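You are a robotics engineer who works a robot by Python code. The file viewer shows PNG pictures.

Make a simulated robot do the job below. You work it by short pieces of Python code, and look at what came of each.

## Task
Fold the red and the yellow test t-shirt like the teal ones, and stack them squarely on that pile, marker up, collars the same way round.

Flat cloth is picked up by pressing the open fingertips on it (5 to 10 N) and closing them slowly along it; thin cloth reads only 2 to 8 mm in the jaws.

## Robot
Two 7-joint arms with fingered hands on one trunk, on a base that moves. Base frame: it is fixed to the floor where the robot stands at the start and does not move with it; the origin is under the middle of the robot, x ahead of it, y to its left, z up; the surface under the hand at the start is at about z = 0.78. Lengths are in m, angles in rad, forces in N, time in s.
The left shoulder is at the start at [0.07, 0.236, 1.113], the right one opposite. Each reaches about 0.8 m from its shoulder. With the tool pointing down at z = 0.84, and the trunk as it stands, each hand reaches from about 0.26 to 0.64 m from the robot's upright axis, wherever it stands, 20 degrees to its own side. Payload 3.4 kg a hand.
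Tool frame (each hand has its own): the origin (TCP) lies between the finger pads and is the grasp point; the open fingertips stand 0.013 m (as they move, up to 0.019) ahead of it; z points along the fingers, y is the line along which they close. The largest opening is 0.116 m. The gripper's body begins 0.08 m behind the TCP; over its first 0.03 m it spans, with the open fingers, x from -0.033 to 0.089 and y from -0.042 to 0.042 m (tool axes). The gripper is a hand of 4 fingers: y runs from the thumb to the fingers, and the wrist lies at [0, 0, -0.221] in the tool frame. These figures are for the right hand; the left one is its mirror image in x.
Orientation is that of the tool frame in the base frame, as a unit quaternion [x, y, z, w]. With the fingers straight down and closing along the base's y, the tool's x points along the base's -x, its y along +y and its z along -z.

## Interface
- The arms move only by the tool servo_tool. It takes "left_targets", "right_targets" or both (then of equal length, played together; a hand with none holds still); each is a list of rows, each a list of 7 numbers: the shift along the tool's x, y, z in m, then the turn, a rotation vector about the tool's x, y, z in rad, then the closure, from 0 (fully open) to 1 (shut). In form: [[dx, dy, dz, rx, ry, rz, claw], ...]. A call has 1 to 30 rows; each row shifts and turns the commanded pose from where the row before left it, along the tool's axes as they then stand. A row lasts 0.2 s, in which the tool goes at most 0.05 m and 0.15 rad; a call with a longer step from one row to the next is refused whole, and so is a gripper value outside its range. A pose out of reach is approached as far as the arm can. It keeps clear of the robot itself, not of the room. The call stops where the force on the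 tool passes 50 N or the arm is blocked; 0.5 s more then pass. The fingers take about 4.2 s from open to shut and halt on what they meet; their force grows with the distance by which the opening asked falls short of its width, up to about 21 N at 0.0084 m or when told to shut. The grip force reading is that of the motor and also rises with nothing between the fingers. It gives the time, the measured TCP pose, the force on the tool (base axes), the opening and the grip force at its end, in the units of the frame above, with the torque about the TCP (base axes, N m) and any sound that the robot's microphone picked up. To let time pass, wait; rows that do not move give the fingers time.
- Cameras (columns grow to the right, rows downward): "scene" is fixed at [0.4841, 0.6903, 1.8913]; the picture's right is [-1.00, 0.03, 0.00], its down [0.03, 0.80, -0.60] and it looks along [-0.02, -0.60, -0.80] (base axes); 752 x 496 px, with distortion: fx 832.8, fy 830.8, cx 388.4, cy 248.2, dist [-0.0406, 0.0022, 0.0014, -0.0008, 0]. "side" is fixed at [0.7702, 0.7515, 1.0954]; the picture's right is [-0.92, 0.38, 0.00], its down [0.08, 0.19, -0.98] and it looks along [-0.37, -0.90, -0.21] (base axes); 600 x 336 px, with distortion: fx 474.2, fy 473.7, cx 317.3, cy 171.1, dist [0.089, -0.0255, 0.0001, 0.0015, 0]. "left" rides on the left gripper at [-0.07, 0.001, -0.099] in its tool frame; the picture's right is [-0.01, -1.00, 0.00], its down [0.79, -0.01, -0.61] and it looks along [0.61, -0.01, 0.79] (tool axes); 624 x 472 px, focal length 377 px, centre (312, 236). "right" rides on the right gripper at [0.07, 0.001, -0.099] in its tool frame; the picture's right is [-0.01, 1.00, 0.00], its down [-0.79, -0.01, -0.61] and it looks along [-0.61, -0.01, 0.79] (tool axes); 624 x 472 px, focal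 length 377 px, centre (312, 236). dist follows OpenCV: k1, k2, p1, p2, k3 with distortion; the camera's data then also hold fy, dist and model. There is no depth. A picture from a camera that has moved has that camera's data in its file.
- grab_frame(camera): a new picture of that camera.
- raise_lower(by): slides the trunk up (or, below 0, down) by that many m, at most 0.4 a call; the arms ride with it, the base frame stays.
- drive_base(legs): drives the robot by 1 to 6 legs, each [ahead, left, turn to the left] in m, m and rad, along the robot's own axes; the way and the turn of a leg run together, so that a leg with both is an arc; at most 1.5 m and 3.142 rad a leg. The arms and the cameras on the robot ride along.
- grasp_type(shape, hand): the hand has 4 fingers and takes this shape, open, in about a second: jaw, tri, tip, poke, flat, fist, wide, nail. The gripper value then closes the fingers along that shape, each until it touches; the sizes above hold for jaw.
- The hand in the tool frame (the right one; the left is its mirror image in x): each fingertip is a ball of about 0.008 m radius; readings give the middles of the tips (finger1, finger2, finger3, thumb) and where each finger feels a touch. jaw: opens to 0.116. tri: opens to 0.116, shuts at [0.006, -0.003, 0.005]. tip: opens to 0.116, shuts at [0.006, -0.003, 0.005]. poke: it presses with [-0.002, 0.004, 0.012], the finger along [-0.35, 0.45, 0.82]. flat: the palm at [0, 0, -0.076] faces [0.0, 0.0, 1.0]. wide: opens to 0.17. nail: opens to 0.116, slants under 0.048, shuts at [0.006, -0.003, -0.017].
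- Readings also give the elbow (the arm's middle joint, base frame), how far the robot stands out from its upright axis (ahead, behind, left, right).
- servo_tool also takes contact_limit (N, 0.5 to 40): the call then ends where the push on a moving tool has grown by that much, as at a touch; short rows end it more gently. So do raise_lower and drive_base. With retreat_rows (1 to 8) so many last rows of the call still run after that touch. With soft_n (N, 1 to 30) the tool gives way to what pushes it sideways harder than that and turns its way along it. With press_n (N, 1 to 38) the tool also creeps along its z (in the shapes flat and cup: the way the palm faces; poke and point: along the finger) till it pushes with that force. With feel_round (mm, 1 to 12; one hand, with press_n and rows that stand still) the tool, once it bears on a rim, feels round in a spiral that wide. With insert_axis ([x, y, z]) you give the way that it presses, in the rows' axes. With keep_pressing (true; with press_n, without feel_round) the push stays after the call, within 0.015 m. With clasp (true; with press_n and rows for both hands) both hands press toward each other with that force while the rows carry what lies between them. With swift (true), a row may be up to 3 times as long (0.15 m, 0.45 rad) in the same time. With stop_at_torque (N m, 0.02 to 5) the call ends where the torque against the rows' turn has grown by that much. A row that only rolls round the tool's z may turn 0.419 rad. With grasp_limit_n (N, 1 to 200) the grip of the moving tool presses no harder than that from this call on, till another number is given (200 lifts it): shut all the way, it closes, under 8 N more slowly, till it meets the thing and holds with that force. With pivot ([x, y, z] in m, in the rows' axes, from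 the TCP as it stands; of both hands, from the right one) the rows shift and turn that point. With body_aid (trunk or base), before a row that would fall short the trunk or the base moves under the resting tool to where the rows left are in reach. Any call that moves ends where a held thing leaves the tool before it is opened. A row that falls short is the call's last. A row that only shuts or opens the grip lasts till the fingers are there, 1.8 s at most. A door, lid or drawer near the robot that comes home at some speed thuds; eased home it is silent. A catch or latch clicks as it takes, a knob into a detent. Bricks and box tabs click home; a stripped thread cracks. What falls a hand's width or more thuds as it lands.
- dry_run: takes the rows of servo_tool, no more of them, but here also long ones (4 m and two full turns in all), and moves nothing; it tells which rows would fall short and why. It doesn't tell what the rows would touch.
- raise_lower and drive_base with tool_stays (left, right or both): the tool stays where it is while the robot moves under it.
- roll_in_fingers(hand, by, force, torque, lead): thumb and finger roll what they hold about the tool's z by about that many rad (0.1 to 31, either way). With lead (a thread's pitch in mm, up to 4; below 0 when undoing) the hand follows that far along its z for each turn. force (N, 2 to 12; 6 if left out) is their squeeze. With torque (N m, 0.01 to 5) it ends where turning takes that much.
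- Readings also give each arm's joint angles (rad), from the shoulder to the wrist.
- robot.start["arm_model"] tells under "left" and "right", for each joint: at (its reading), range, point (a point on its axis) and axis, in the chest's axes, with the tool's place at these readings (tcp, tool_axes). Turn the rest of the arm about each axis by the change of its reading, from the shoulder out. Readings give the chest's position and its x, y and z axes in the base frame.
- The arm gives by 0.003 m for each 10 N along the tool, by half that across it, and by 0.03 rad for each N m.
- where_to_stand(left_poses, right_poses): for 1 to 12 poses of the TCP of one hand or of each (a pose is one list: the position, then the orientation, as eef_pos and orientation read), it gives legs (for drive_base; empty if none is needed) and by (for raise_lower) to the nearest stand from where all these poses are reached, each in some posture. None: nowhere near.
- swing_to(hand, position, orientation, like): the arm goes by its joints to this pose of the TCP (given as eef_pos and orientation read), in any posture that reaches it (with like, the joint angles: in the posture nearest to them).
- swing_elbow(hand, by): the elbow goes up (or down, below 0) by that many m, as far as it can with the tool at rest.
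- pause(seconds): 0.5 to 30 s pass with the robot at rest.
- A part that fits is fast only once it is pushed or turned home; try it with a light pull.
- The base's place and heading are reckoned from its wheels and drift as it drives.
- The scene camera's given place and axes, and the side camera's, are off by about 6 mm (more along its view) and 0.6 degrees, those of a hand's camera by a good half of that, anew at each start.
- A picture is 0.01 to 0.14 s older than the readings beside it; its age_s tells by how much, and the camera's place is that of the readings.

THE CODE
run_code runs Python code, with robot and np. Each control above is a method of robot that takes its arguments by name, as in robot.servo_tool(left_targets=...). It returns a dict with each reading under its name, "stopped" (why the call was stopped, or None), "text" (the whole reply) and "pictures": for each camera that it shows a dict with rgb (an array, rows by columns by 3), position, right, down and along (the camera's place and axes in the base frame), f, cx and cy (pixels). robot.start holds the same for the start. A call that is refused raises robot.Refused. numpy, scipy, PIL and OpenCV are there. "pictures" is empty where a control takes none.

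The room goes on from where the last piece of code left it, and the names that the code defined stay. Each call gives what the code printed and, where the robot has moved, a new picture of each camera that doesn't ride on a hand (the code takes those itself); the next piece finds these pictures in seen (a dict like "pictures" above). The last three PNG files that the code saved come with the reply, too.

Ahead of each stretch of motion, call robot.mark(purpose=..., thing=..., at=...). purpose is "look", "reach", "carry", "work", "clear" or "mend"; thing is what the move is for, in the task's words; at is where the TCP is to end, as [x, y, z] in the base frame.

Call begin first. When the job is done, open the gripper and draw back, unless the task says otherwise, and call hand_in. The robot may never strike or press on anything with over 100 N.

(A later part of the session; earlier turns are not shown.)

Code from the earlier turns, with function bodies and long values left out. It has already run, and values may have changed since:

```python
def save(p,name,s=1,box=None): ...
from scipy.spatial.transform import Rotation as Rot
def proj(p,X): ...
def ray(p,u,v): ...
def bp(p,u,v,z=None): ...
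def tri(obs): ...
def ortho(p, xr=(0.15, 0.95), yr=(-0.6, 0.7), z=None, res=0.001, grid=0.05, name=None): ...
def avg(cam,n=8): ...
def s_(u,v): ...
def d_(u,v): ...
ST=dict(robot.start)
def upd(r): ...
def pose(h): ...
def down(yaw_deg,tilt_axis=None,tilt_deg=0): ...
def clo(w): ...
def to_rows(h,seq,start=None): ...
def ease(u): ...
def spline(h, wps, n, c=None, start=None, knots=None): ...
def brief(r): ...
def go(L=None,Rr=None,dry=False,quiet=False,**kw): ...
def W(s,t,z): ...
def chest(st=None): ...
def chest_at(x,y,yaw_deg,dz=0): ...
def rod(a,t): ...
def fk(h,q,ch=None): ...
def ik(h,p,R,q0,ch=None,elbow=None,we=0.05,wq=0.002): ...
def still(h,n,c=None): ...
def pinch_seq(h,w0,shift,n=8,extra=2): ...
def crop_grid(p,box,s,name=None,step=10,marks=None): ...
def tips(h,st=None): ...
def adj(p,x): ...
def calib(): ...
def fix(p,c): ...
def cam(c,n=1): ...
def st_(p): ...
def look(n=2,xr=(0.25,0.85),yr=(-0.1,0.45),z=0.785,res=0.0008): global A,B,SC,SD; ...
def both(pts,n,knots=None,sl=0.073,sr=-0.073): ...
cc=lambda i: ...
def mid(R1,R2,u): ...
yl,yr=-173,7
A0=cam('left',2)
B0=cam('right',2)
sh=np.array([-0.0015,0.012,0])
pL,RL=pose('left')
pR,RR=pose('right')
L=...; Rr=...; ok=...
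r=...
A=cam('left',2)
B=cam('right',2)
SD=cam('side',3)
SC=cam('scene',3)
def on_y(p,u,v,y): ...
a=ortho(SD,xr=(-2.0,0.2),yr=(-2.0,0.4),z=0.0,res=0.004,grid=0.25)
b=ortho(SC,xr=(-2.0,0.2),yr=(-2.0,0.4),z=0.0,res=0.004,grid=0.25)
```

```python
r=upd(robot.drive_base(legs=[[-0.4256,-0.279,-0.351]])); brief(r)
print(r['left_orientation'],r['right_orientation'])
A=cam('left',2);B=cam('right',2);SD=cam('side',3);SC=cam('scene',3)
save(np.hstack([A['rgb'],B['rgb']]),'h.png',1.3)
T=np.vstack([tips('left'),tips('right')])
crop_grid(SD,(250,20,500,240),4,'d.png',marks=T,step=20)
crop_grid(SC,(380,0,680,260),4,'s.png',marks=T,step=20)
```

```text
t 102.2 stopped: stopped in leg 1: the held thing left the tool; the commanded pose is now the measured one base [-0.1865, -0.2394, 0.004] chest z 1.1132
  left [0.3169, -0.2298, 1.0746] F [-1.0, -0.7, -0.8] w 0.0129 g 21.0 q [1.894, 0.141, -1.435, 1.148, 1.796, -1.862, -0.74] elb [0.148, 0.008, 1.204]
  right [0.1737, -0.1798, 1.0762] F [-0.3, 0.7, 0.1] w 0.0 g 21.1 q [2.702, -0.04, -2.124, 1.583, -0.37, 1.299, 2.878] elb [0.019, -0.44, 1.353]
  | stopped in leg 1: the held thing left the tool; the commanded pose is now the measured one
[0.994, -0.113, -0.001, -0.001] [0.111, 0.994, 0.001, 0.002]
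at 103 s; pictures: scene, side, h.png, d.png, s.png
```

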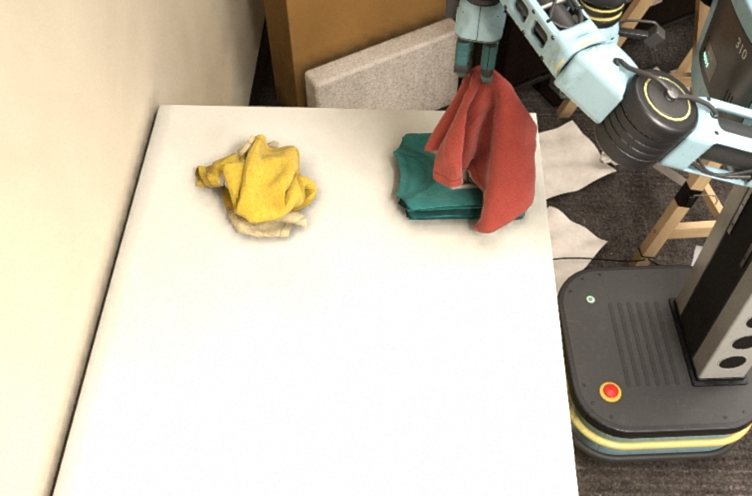

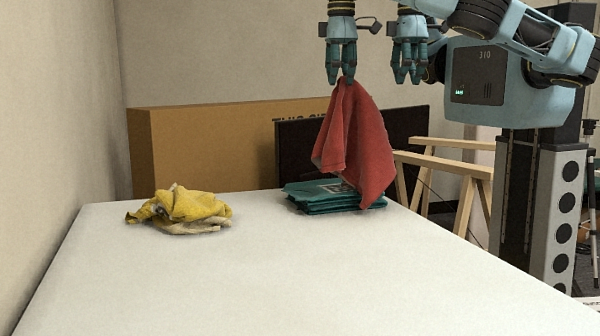

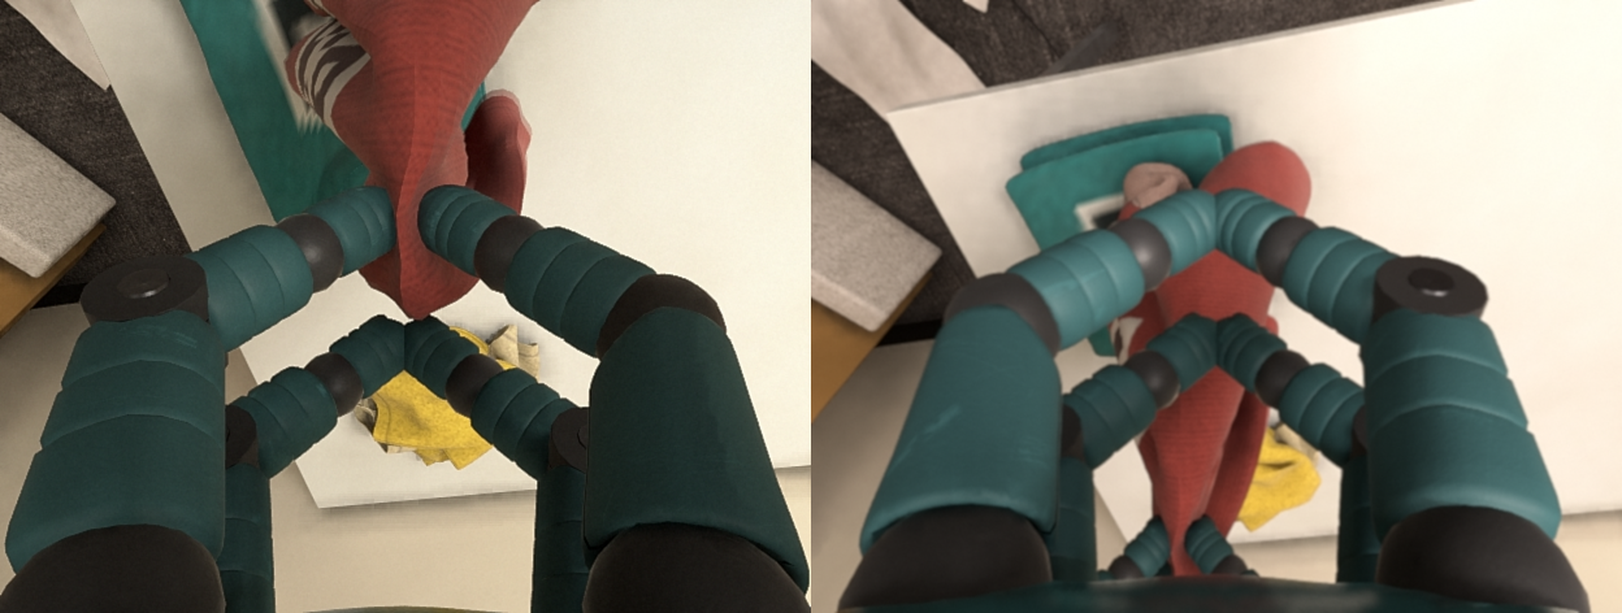

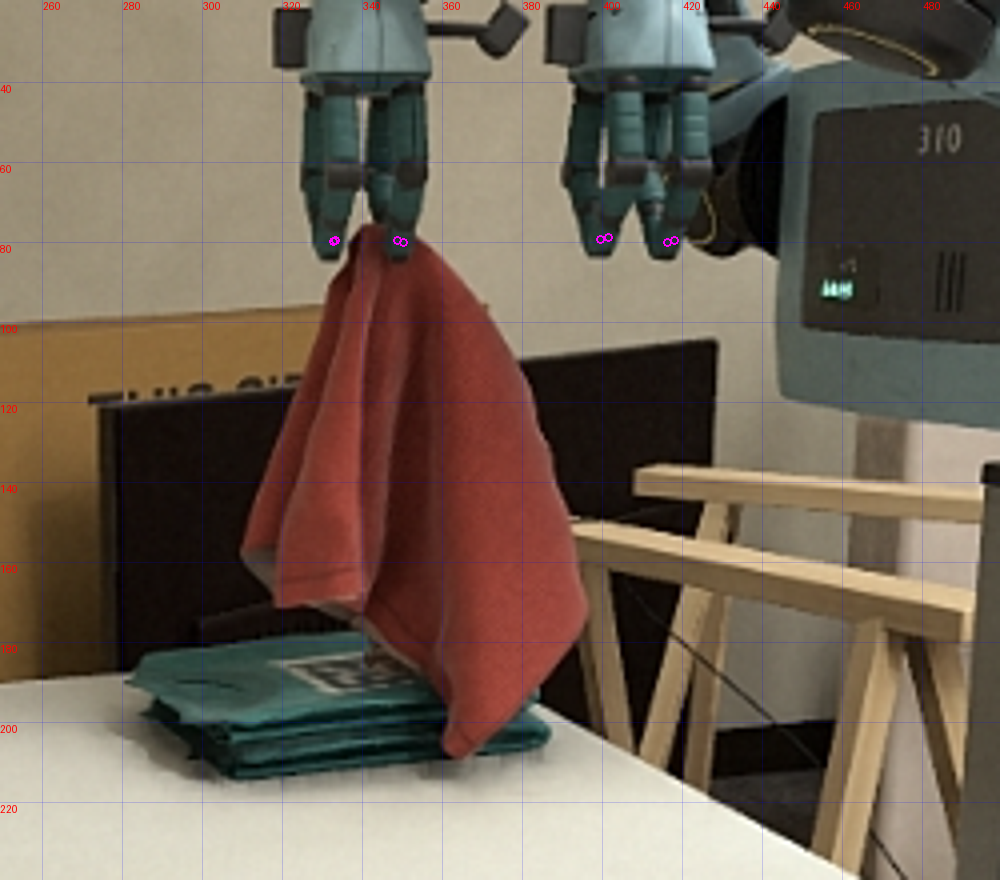

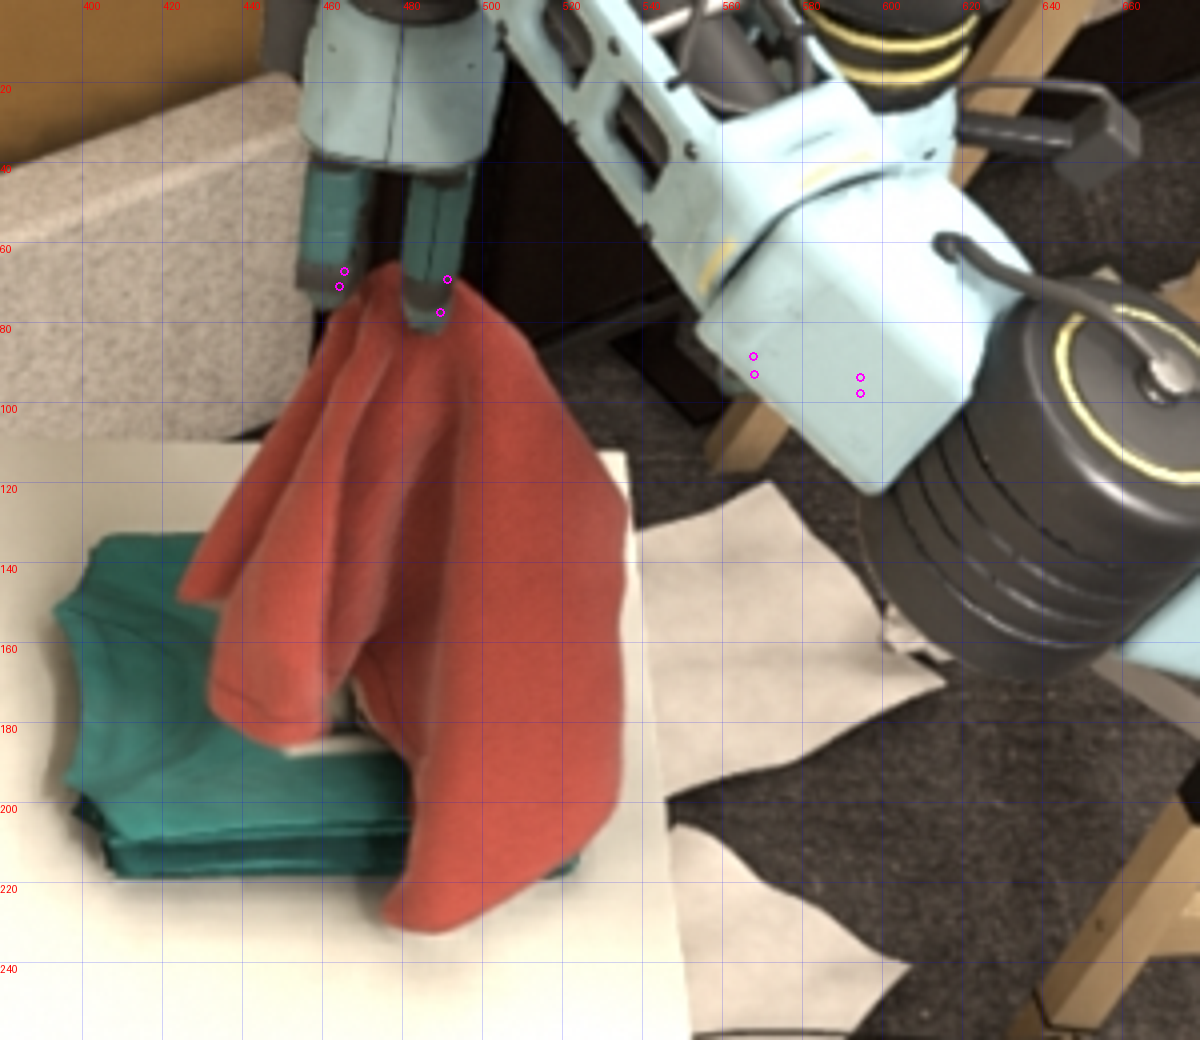

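```python
A=cam('left',6);B=cam('right',6);SD=cam('side',8);SC=cam('scene',8)
crop_grid(SD,(300,65,410,220),7,'d.png',step=20)
crop_grid(SC,(415,55,550,240),6,'s.png',step=20)
a=crop_grid(A,(190,0,440,260),3,step=50); b=crop_grid(B,(200,90,400,350),3,step=50)
save(np.hstack([np.array(a),np.array(b)]),'h.png')
for n,o in dict(low=[(SD,363,208),(SC,478,229)],corner=[(SD,395,172),(SC,534,198)],kink=[(SD,381,118),(SC,536,126)],hemfar=[(SD,319,170),(SC,432,176)],shfar=[(SD,310,158),(SC,424,148)]).items():
    X,e=tri(o); print(n,X.round(3),e,np.linalg.norm(X-tips('left')[[0,3]].mean(0)).round(3))
```

```text
low [ 0.298 -0.153  0.795] [array([-0.6, -0.1]), array([0.7, 0.4])] 0.287
corner [ 0.215 -0.157  0.869] [array([-0.1,  0. ]), array([0.1, 0. ])] 0.231
kink [ 0.225 -0.204  0.986] [array([1.2, 0.3]), array([-1.5, -1. ])] 0.116
hemfar [ 0.378 -0.204  0.877] [array([1.2, 0.4]), array([-1.5, -0.9])] 0.213
shfar [ 0.387 -0.244  0.899] [array([-0.,  0.]), array([ 0.1, -0. ])] 0.196
at 106 s; pictures: d.png, s.png, h.png
```

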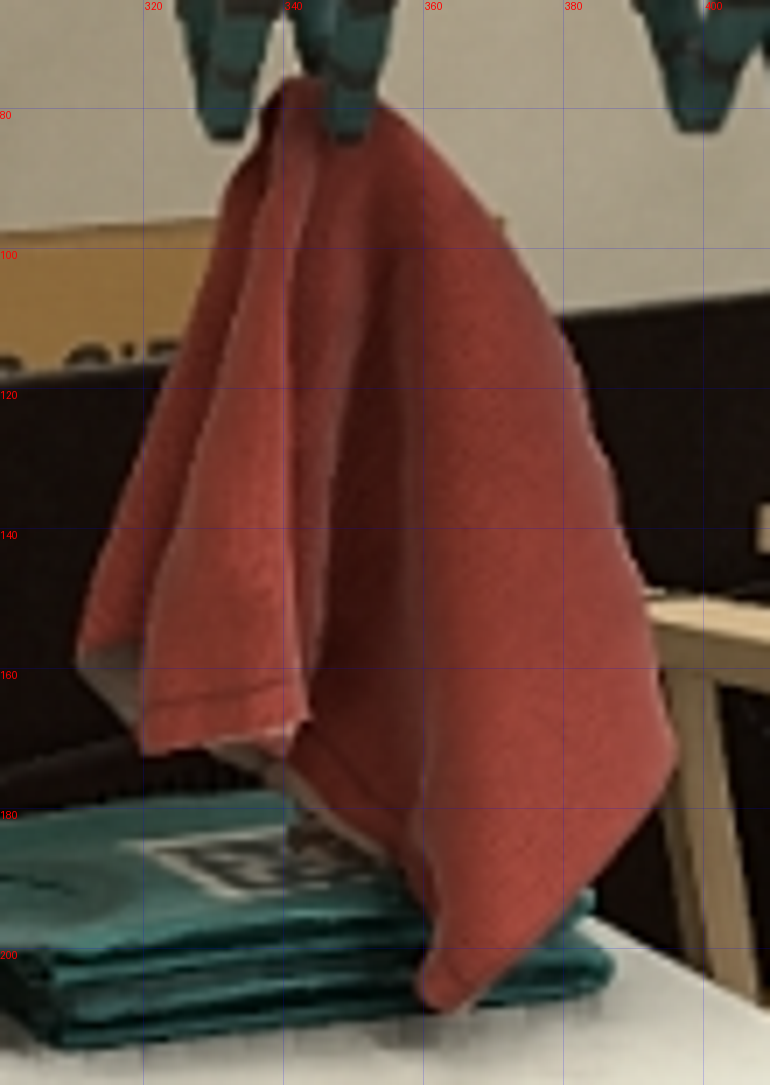

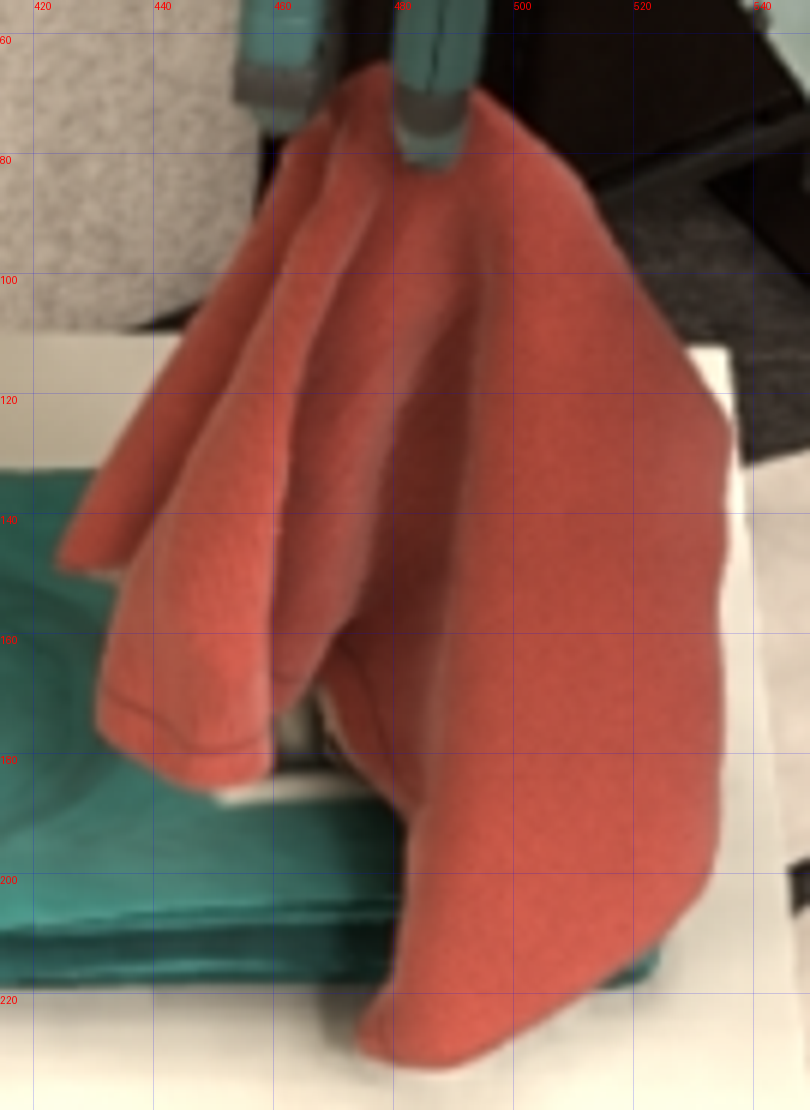

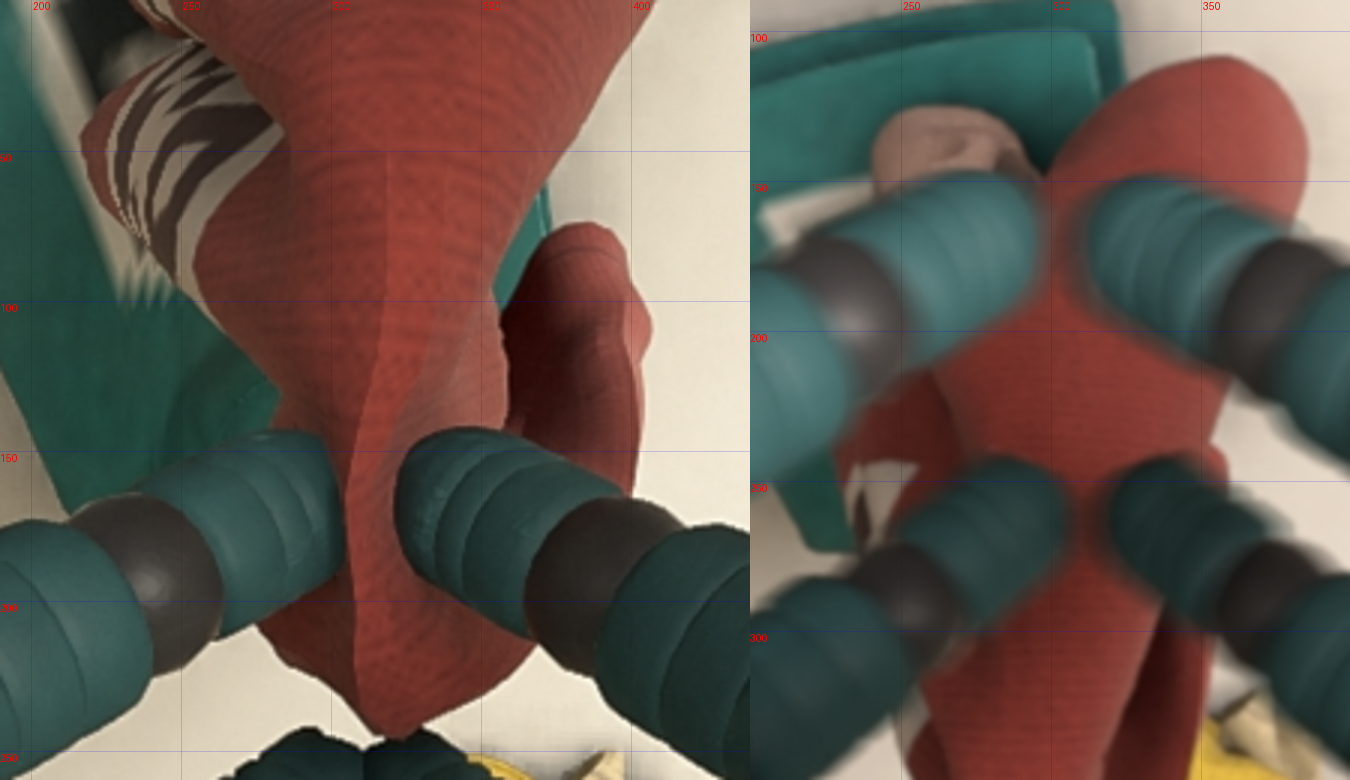

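```python
r=upd(robot.pause(seconds=0.5)); brief(r)
B=cam('right',2);A=cam('left',2)
K=np.array([0.225,-0.204,0.986]); PLp=tips('left')[[0,3]].mean(0)
cd=(K-PLp)/np.linalg.norm(K-PLp); print(PLp,cd)
def frame(z,y):
    z=np.array(z,float); z/=np.linalg.norm(z); y=np.array(y,float); y-=z*(y@z); y/=np.linalg.norm(y)
    return Rot.from_matrix(np.c_[np.cross(y,z),y,z])
hd=np.array([-cd[0],-cd[1],0]); hd/=np.linalg.norm(hd); ny=np.cross([0,0,1],hd)
nin=np.cross(cd,ny); nin*=np.sign(nin@hd); print('normal in',nin)
marks=[K,PLp,(K+PLp)/2,K+cd*0.03]
save(np.hstack([np.array(crop_grid(A,(0,0,624,472),1.3,step=50,marks=marks)),np.array(crop_grid(B,(0,0,624,472),1.3,step=50,marks=marks))]),'h.png')
for pit in (49,40,30):
    zz=hd*np.sin(np.radians(pit))+np.array([0,0,-np.cos(np.radians(pit))]); Rg=frame(zz,ny)
    G=K+cd*0.008+nin*0.024
    Rr=spline('right',[(G-zz*0.065,Rg),(G,Rg)],18,c=clo(0.07),knots=[0,.7,1])
    print(pit,G.round(3)); d=robot.dry_run(right_targets=to_rows('right',Rr)); print(d['text'])
```

```text
t 108.7 stopped: None base [-0.1865, -0.2394, 0.004] chest z 1.1132
  left [0.3169, -0.2298, 1.0746] F [-1.0, -0.4, -1.0] w 0.0129 g 21.2 q [1.894, 0.141, -1.435, 1.148, 1.796, -1.862, -0.74] elb [0.148, 0.008, 1.204]
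  right [0.1737, -0.1798, 1.0762] F [-0.1, 0.3, 0.1] w 0.0129 g 9.9 q [2.702, -0.04, -2.124, 1.583, -0.37, 1.299, 2.878] elb [0.019, -0.44, 1.353]
[ 0.29888746 -0.22467306  1.07294305] [-0.63720181  0.17828349 -0.74979254]
normal in [ 0.72206236 -0.20202672 -0.66167299]
49 [ 0.237 -0.207  0.964]
right hand would fall short: row 7, 8, 9, 10, 11, 12 (row 7: joint 1, 7 at its end (1 is at the shoulder); short by 0.004 m and 0.052 rad; another posture of the arm reaches the last pose; with body_aid the robot looks for a place from which the rows are in reach)
right fingertips at the last pose, as now bent (base frame): [[0.229, -0.196, 0.949], [0.255, -0.2, 0.977], [0.249, -0.223, 0.977], [0.224, -0.218, 0.948]]
40 [ 0.237 -0.207  0.964]
right hand would fall short: row 8, 9, 10, 11, 12 (row 8: joint 1, 7 at its end (1 is at the shoulder); short by 0.007 m and 0.07 rad; another posture of the arm reaches the last pose; with body_aid the robot looks for a place from which the rows are in reach)
right fingertips at the last pose, as now bent (base frame): [[0.227, -0.196, 0.95], [0.257, -0.202, 0.974], [0.251, -0.223, 0.974], [0.222, -0.217, 0.95]]
30 [ 0.237 -0.207  0.964]
right hand would fall short: row 10, 11, 18 (row 10: joint 1, 7 at its end (1 is at the shoulder); short by 0.011 m and 0.07 rad; another posture of the arm reaches the last pose; with body_aid the robot looks for a place from which the rows are in reach)
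right fingertips at the last pose, as now bent (base frame): [[0.225, -0.196, 0.953], [0.257, -0.203, 0.972], [0.252, -0.222, 0.972], [0.22, -0.215, 0.952]]
at 110 s; pictures: scene, side, h.png
```

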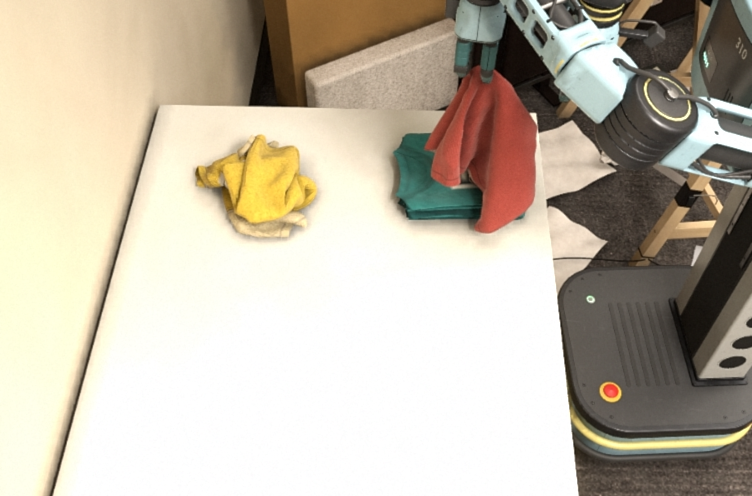

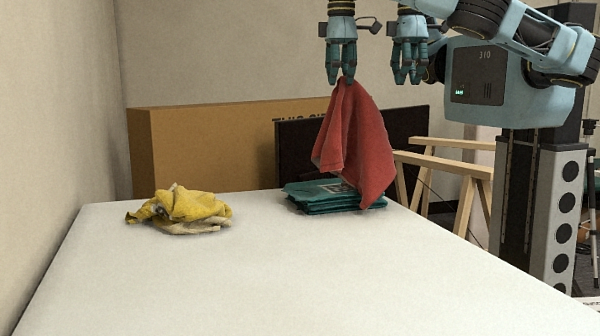

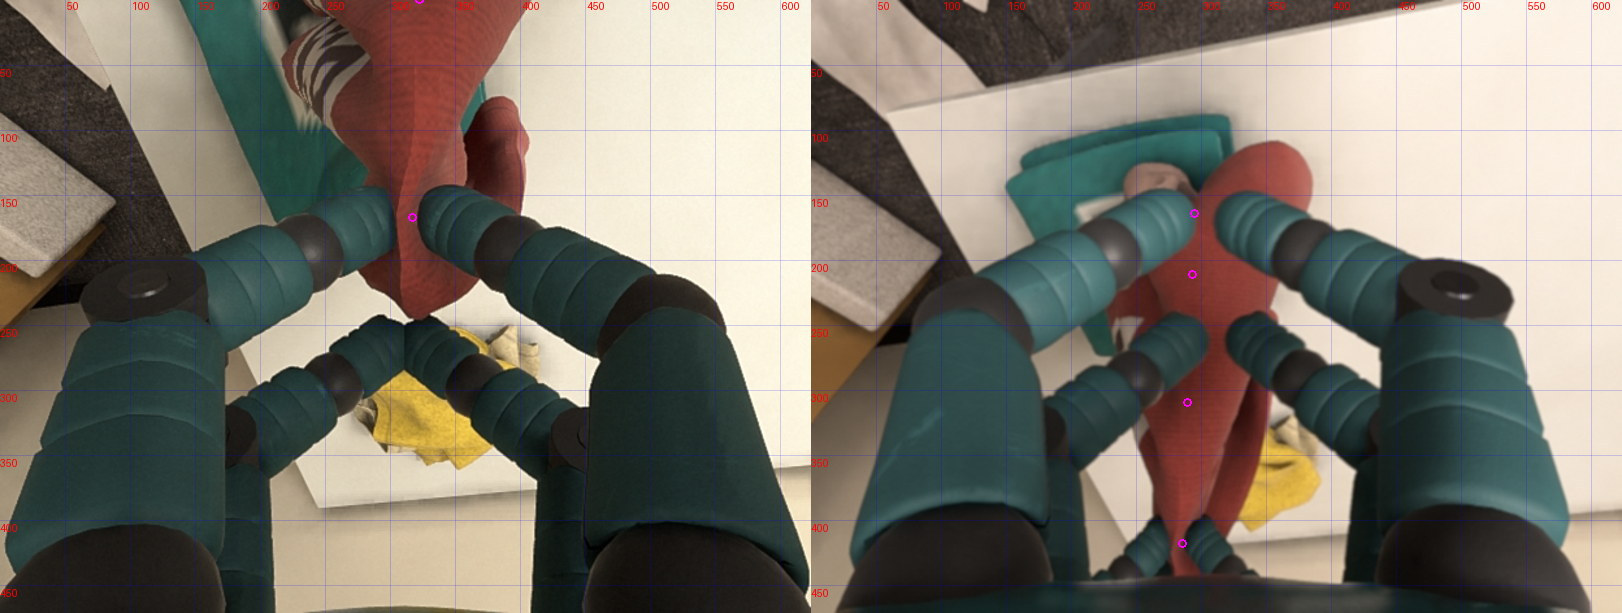

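```python
robot.mark(purpose="mend",thing="folded red t-shirt",at=[0.34,-0.27,1.04])
r=upd(robot.raise_lower(by=0.08)); brief(r)
pL,RL=pose('left'); pR,RR=pose('right')
L=spline('left',[(np.array([0.35,-0.17,1.15]),down(-90))],24)
zz=np.array([0,np.sin(np.radians(45)),-np.cos(np.radians(45))]); Rg=frame(zz,[-1,0,0])
Rr=spline('right',[(np.array([0.225,-0.29,1.15]),mid(RR,Rg,0.45)),(np.array([0.35,-0.335,1.10]),Rg)],24,c=clo(0.08),knots=[0,.5,1])
d=go(L,Rr,dry=True)
if 'every row is in reach' in d['text'] and ST['left_width']>0.005: r=go(L,Rr)
A=cam('left',2);B=cam('right',2);SD=cam('side',3);SC=cam('scene',3)
save(np.hstack([A['rgb'],B['rgb']]),'h.png',1.3)
```

```text
t 111.5 stopped: None base [-0.1865, -0.2394, 0.004] chest z 1.193
  left [0.3178, -0.2296, 1.154] F [-1.3, 0.1, -0.7] w 0.0129 g 21.2 q [1.894, 0.141, -1.436, 1.147, 1.796, -1.862, -0.742] elb [0.148, 0.008, 1.284]
  right [0.1744, -0.1798, 1.1552] F [0.2, 0.0, -0.3] w 0.0144 g 20.5 q [2.7, -0.04, -2.122, 1.583, -0.374, 1.299, 2.878] elb [0.02, -0.44, 1.433]
left_targets n 24 max step 0.005 0.119
right_targets n 24 max step 0.016 0.14
every row is in reach
left fingertips at the last pose, as now bent (base frame): [[0.357, -0.19, 1.148], [0.354, -0.152, 1.149], [0.344, -0.152, 1.149], [0.339, -0.19, 1.148]]
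right fingertips at the last pose, as now bent (base frame): [[0.341, -0.347, 1.086], [0.338, -0.32, 1.113], [0.359, -0.32, 1.112], [0.361, -0.347, 1.085]]
t 117.7 stopped: None base [-0.1865, -0.2394, 0.004] chest z 1.1934
  left [0.3489, -0.1706, 1.1501] F [-1.0, 0.0, -0.2] w 0.0113 g 21.5 q [1.939, 0.267, -1.559, 1.134, 1.848, -1.817, 0.899] elb [0.141, 0.042, 1.292]
  right [0.3495, -0.3356, 1.1005] F [1.8, -0.1, -1.0] w 0.0811 g 0.0 q [1.892, 0.822, -1.82, 1.508, -0.686, 1.119, 0.504] elb [0.089, -0.656, 1.252]
  | left joints allow a turn about the tool's z of: [3.84, -2.094]
  | right joints allow a turn about the tool's z of: [2.793, -3.665]
at 118 s; pictures: scene, side, h.png
```

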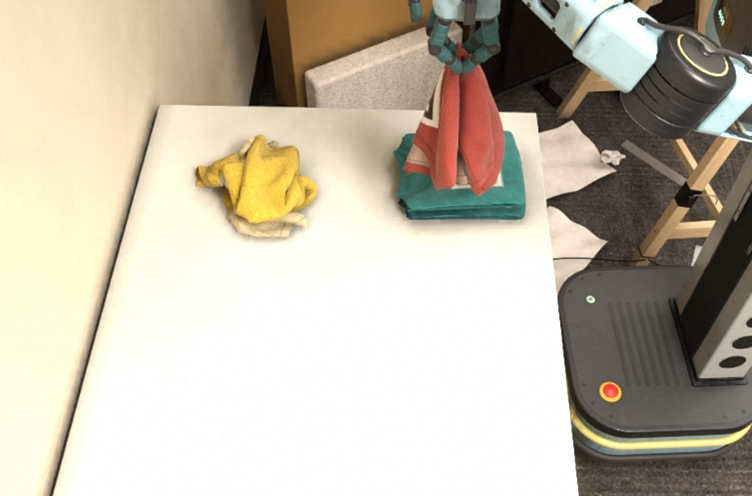

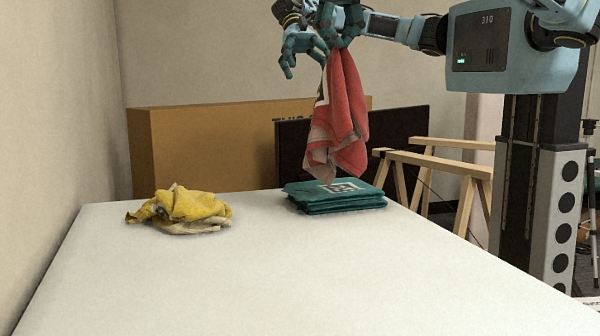

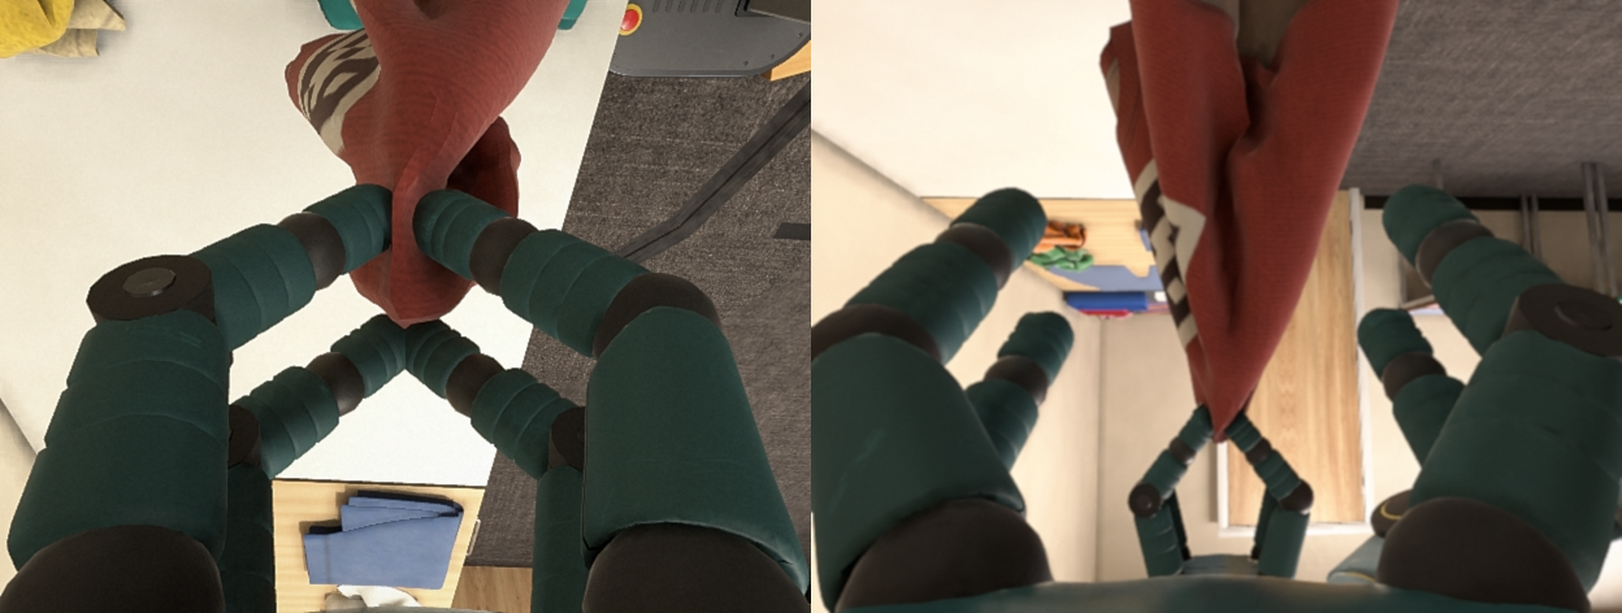

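```python
PLp=tips('left')[[0,3]].mean(0); print(PLp,proj(B,PLp))
Kp=PLp+np.array([0.0,-0.077,-0.087]); print(proj(B,Kp),proj(SD,Kp),proj(SC,Kp),proj(A,Kp))
d=ray(B,321,125); 
for t in np.arange(0.12,0.22,0.01):
    X=B['position']+t*d; print(X.round(3),np.linalg.norm(X-PLp).round(3))
crop_grid(B,(200,0,480,360),3.5,'b.png',step=20,marks=[PLp,Kp])
print(B['position'])
```

```text
[ 0.34824683 -0.18938952  1.14699683] [315.61824643 323.68987702]
[314.63045395 167.67465602] [322.04670944  85.60446429] [453.5380487   61.76779322] [ 316.07339086 -142.23855218]
[ 0.346 -0.346  1.072] 0.174
[ 0.346 -0.337  1.068] 0.167
[ 0.346 -0.328  1.064] 0.162
[ 0.346 -0.319  1.06 ] 0.156
[ 0.346 -0.31   1.056] 0.151
[ 0.345 -0.3    1.052] 0.146
[ 0.345 -0.291  1.048] 0.142
[ 0.345 -0.282  1.044] 0.139
[ 0.345 -0.273  1.04 ] 0.136
[ 0.345 -0.264  1.036] 0.134
[ 0.3489 -0.4559  1.1206]
at 118 s; pictures: b.png
```

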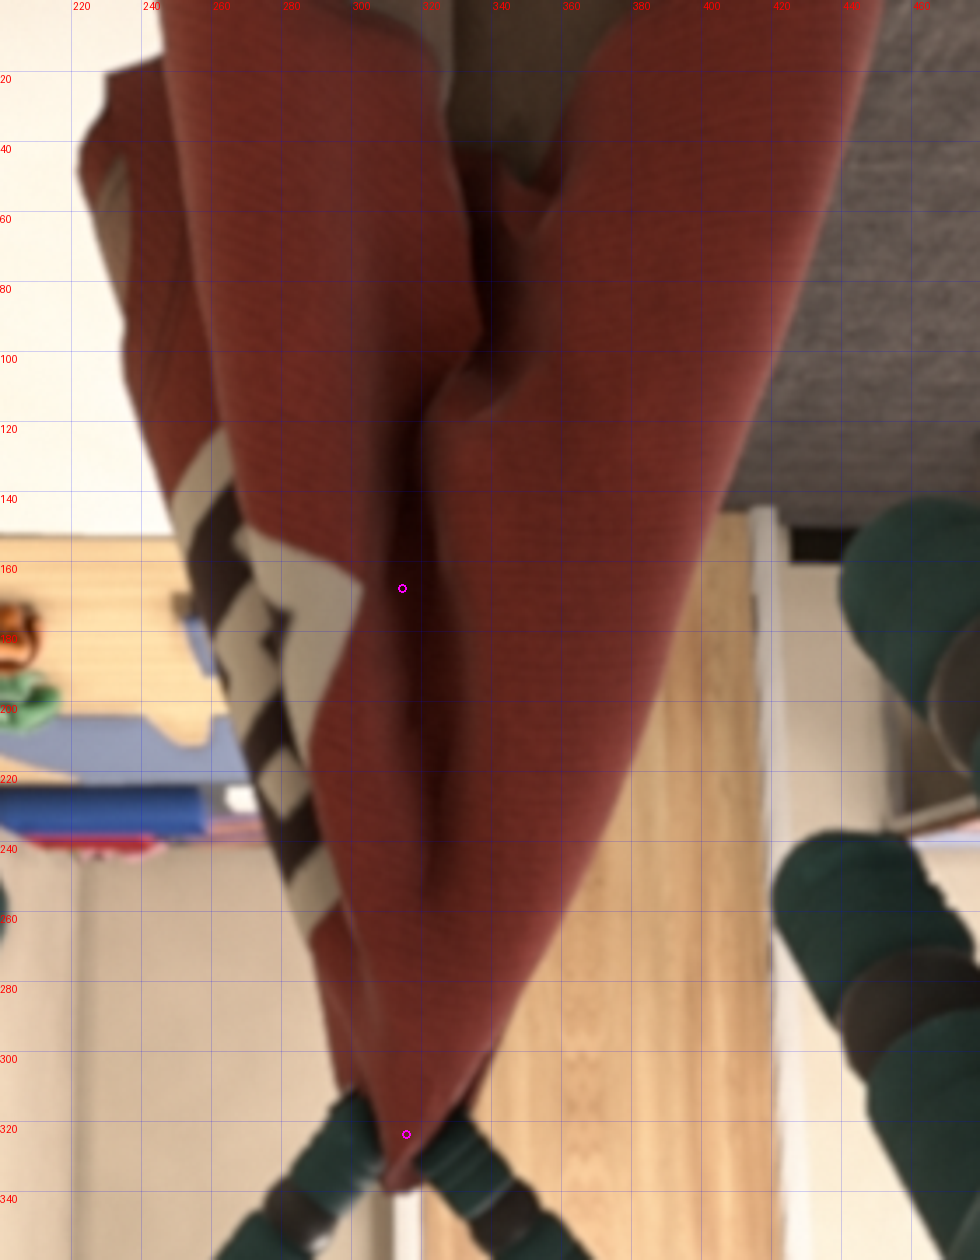

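```python
SD=cam('side',8);SC=cam('scene',6)
crop_grid(SD,(285,30,395,200),7,'d.png',step=10)
crop_grid(SC,(390,40,520,210),7,'s.png',step=10)
print(ST['time_s'])
```

```text
117.7
at 118 s; pictures: d.png, s.png
```

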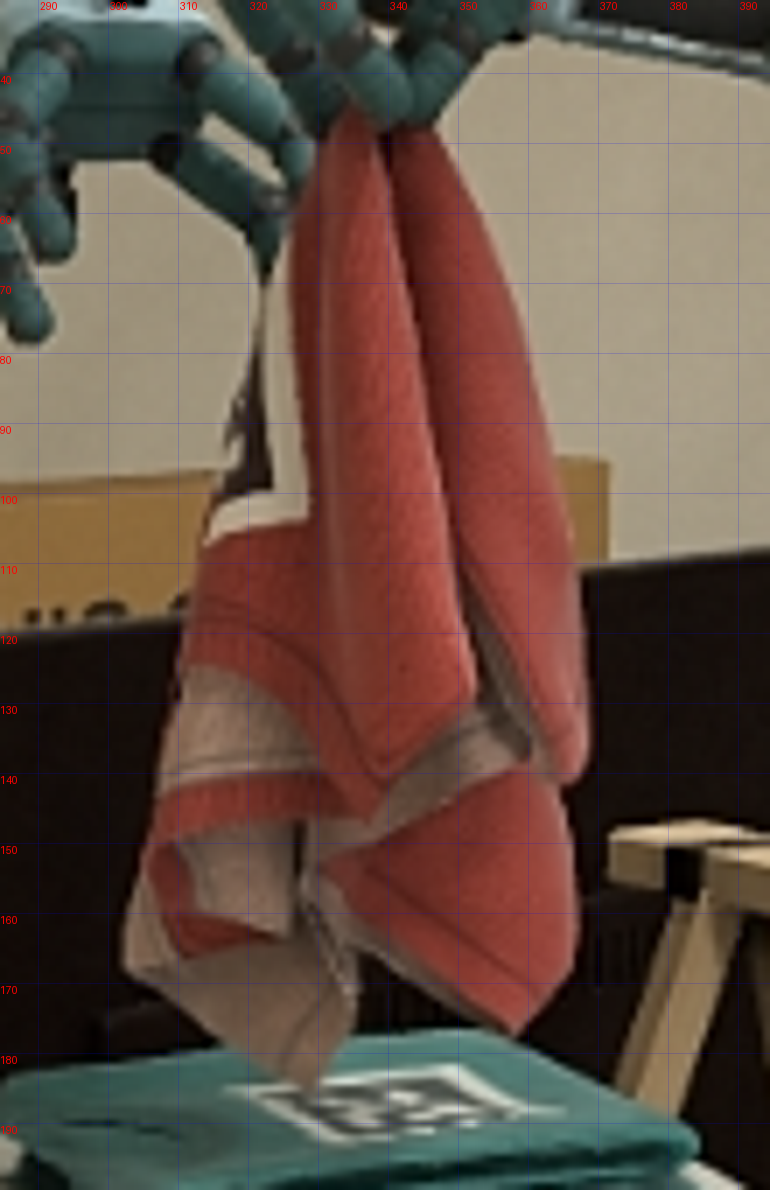

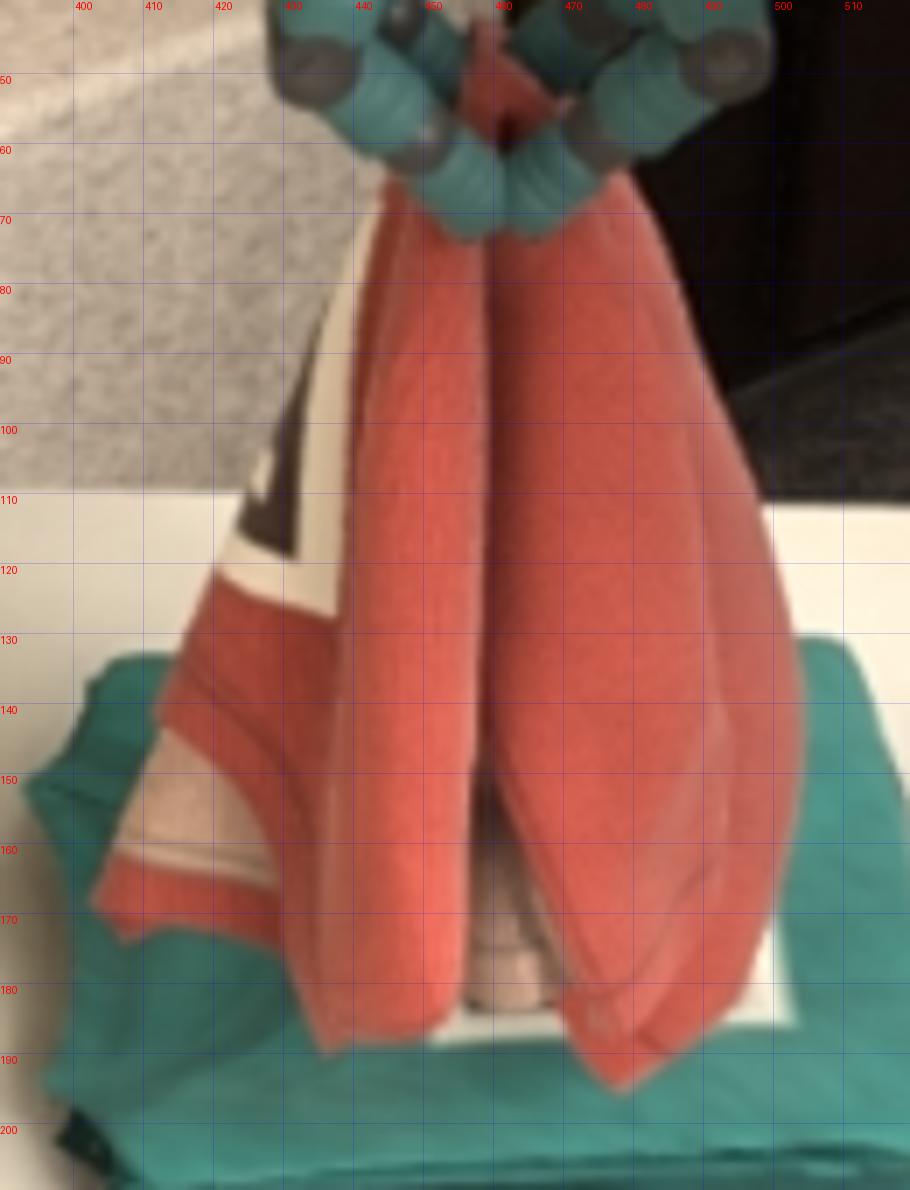

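```python
robot.mark(purpose="mend",thing="red t-shirt",at=[0.25,0.11,0.82])
ey=[0,1,0]
wp=[(np.array([0.42,-0.03,1.16]),down(-90,ey,-15)),(np.array([0.47,0.11,1.12]),down(-90,ey,-30)),(np.array([0.43,0.11,1.02]),down(-90,ey,-30)),(np.array([0.33,0.11,0.90]),down(-90,ey,-30)),(np.array([0.25,0.11,0.825]),down(-90,ey,-30))]
L=spline('left',wp,30)
d=go(L,dry=True)
if 'every row is in reach' in d['text']: r=go(L)
look(xr=(0.15,0.7),yr=(-0.2,0.35))
```

```text
left_targets n 30 max step 0.042 0.061
every row is in reach
left fingertips at the last pose, as now bent (base frame): [[0.258, 0.09, 0.826], [0.255, 0.128, 0.826], [0.246, 0.128, 0.821], [0.243, 0.091, 0.818]]
t 124.4 stopped: None base [-0.1865, -0.2394, 0.004] chest z 1.1933
  left [0.2496, 0.1097, 0.8245] F [0.7, 0.8, 0.1] w 0.0105 g 21.5 q [1.3, 1.508, -1.925, 2.155, 0.651, -0.744, 1.086] elb [-0.073, 0.268, 1.172]
  right [0.3494, -0.3344, 1.1007] F [1.9, -0.2, -1.4] w 0.0811 g 0.0 q [1.89, 0.819, -1.82, 1.503, -0.686, 1.121, 0.501] elb [0.089, -0.656, 1.252]
  | left joints allow a turn about the tool's z of: [4.014, -1.92]
at 124 s; pictures: scene, side, h.png, o.png
```

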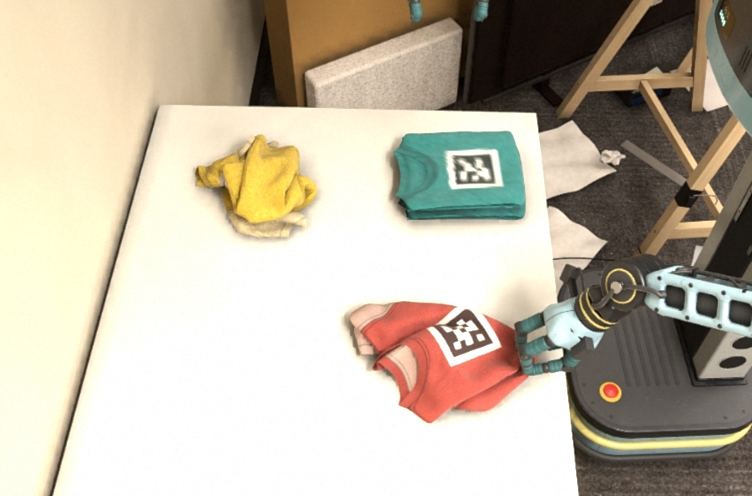

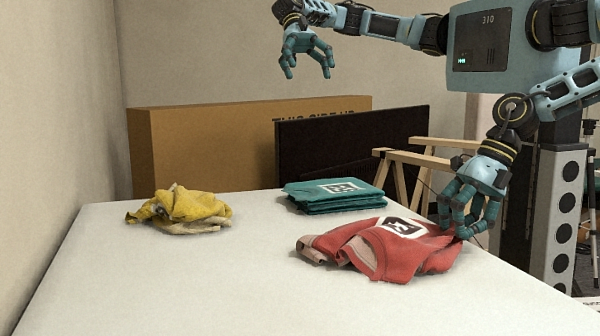

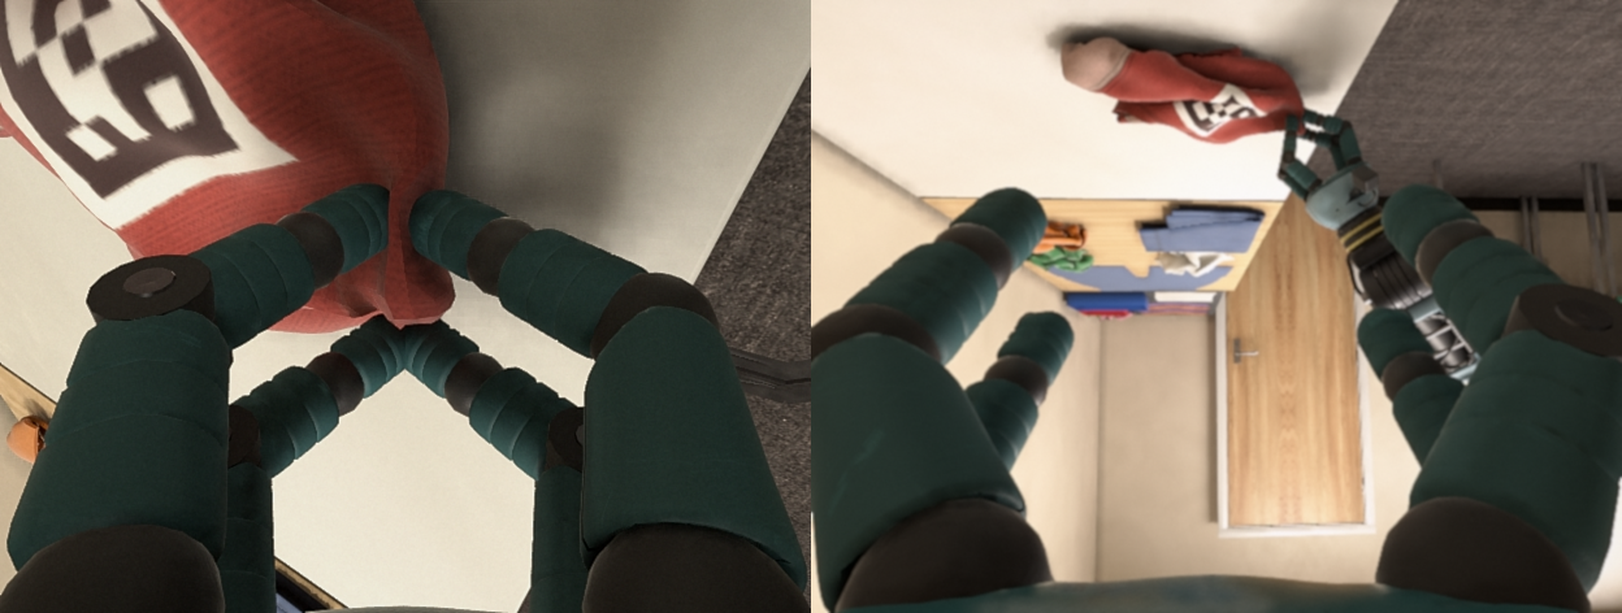

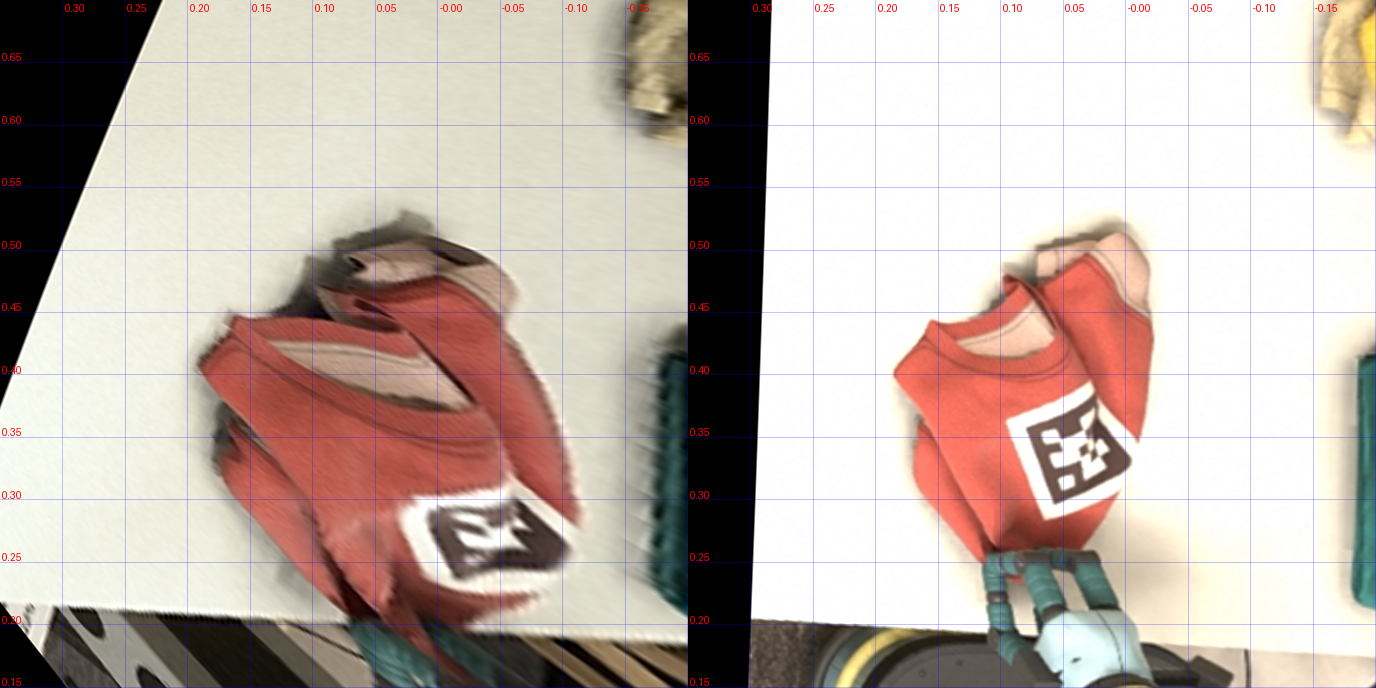

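```python
L=spline('left',[(np.array([0.245,0.11,0.835]),down(-90,ey,-25)),(np.array([0.24,0.115,0.88]),down(-90,ey,-15)),(np.array([0.24,0.0,0.96]),down(-90))],14,c=lambda u:clo(min(0.045,0.11*u)),knots=[0,.3,.55,1])
Rr=spline('right',[(np.array([0.33,-0.30,0.98]),down(90))],14,c=clo(0.045))
d=go(L,Rr,dry=True)
if 'every row is in reach' in d['text']: r=go(L,Rr)
SD=cam('side',6);SC=cam('scene',6);A=cam('left',3);B=cam('right',3)
crop_grid(SC,(335,285,535,430),7,'s.png',step=10)
crop_grid(SD,(285,200,475,295),7,'d.png',step=10)
save(np.hstack([A['rgb'],B['rgb']]),'h.png',1.3)
```

```text
left_targets n 14 max step 0.028 0.079
right_targets n 14 max step 0.014 0.089
every row is in reach
left fingertips at the last pose, as now bent (base frame): [[0.249, -0.02, 0.957], [0.245, 0.018, 0.959], [0.235, 0.018, 0.959], [0.232, -0.019, 0.959]]
right fingertips at the last pose, as now bent (base frame): [[0.281, -0.32, 0.975], [0.282, -0.282, 0.975], [0.379, -0.282, 0.976], [0.379, -0.32, 0.975]]
t 128.5 stopped: None base [-0.1865, -0.2394, 0.004] chest z 1.1934
  left [0.24, -0.0008, 0.9592] F [-1.0, -0.2, 0.8] w 0.0441 g 0.0 q [1.641, 1.103, -1.686, 2.054, 1.574, -1.506, 0.949] elb [0.036, 0.228, 1.201]
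  right [0.3302, -0.3002, 0.9802] F [0.1, 0.1, 0.4] w 0.0445 g 0.0 q [2.012, 0.271, -2.149, 1.449, -1.061, 1.215, 0.962] elb [0.141, -0.525, 1.295]
  | left joints allow a turn about the tool's z of: [3.84, -1.92]
  | right joints allow a turn about the tool's z of: [2.269, -4.014]
at 129 s; pictures: scene, side, s.png, d.png, h.png
```

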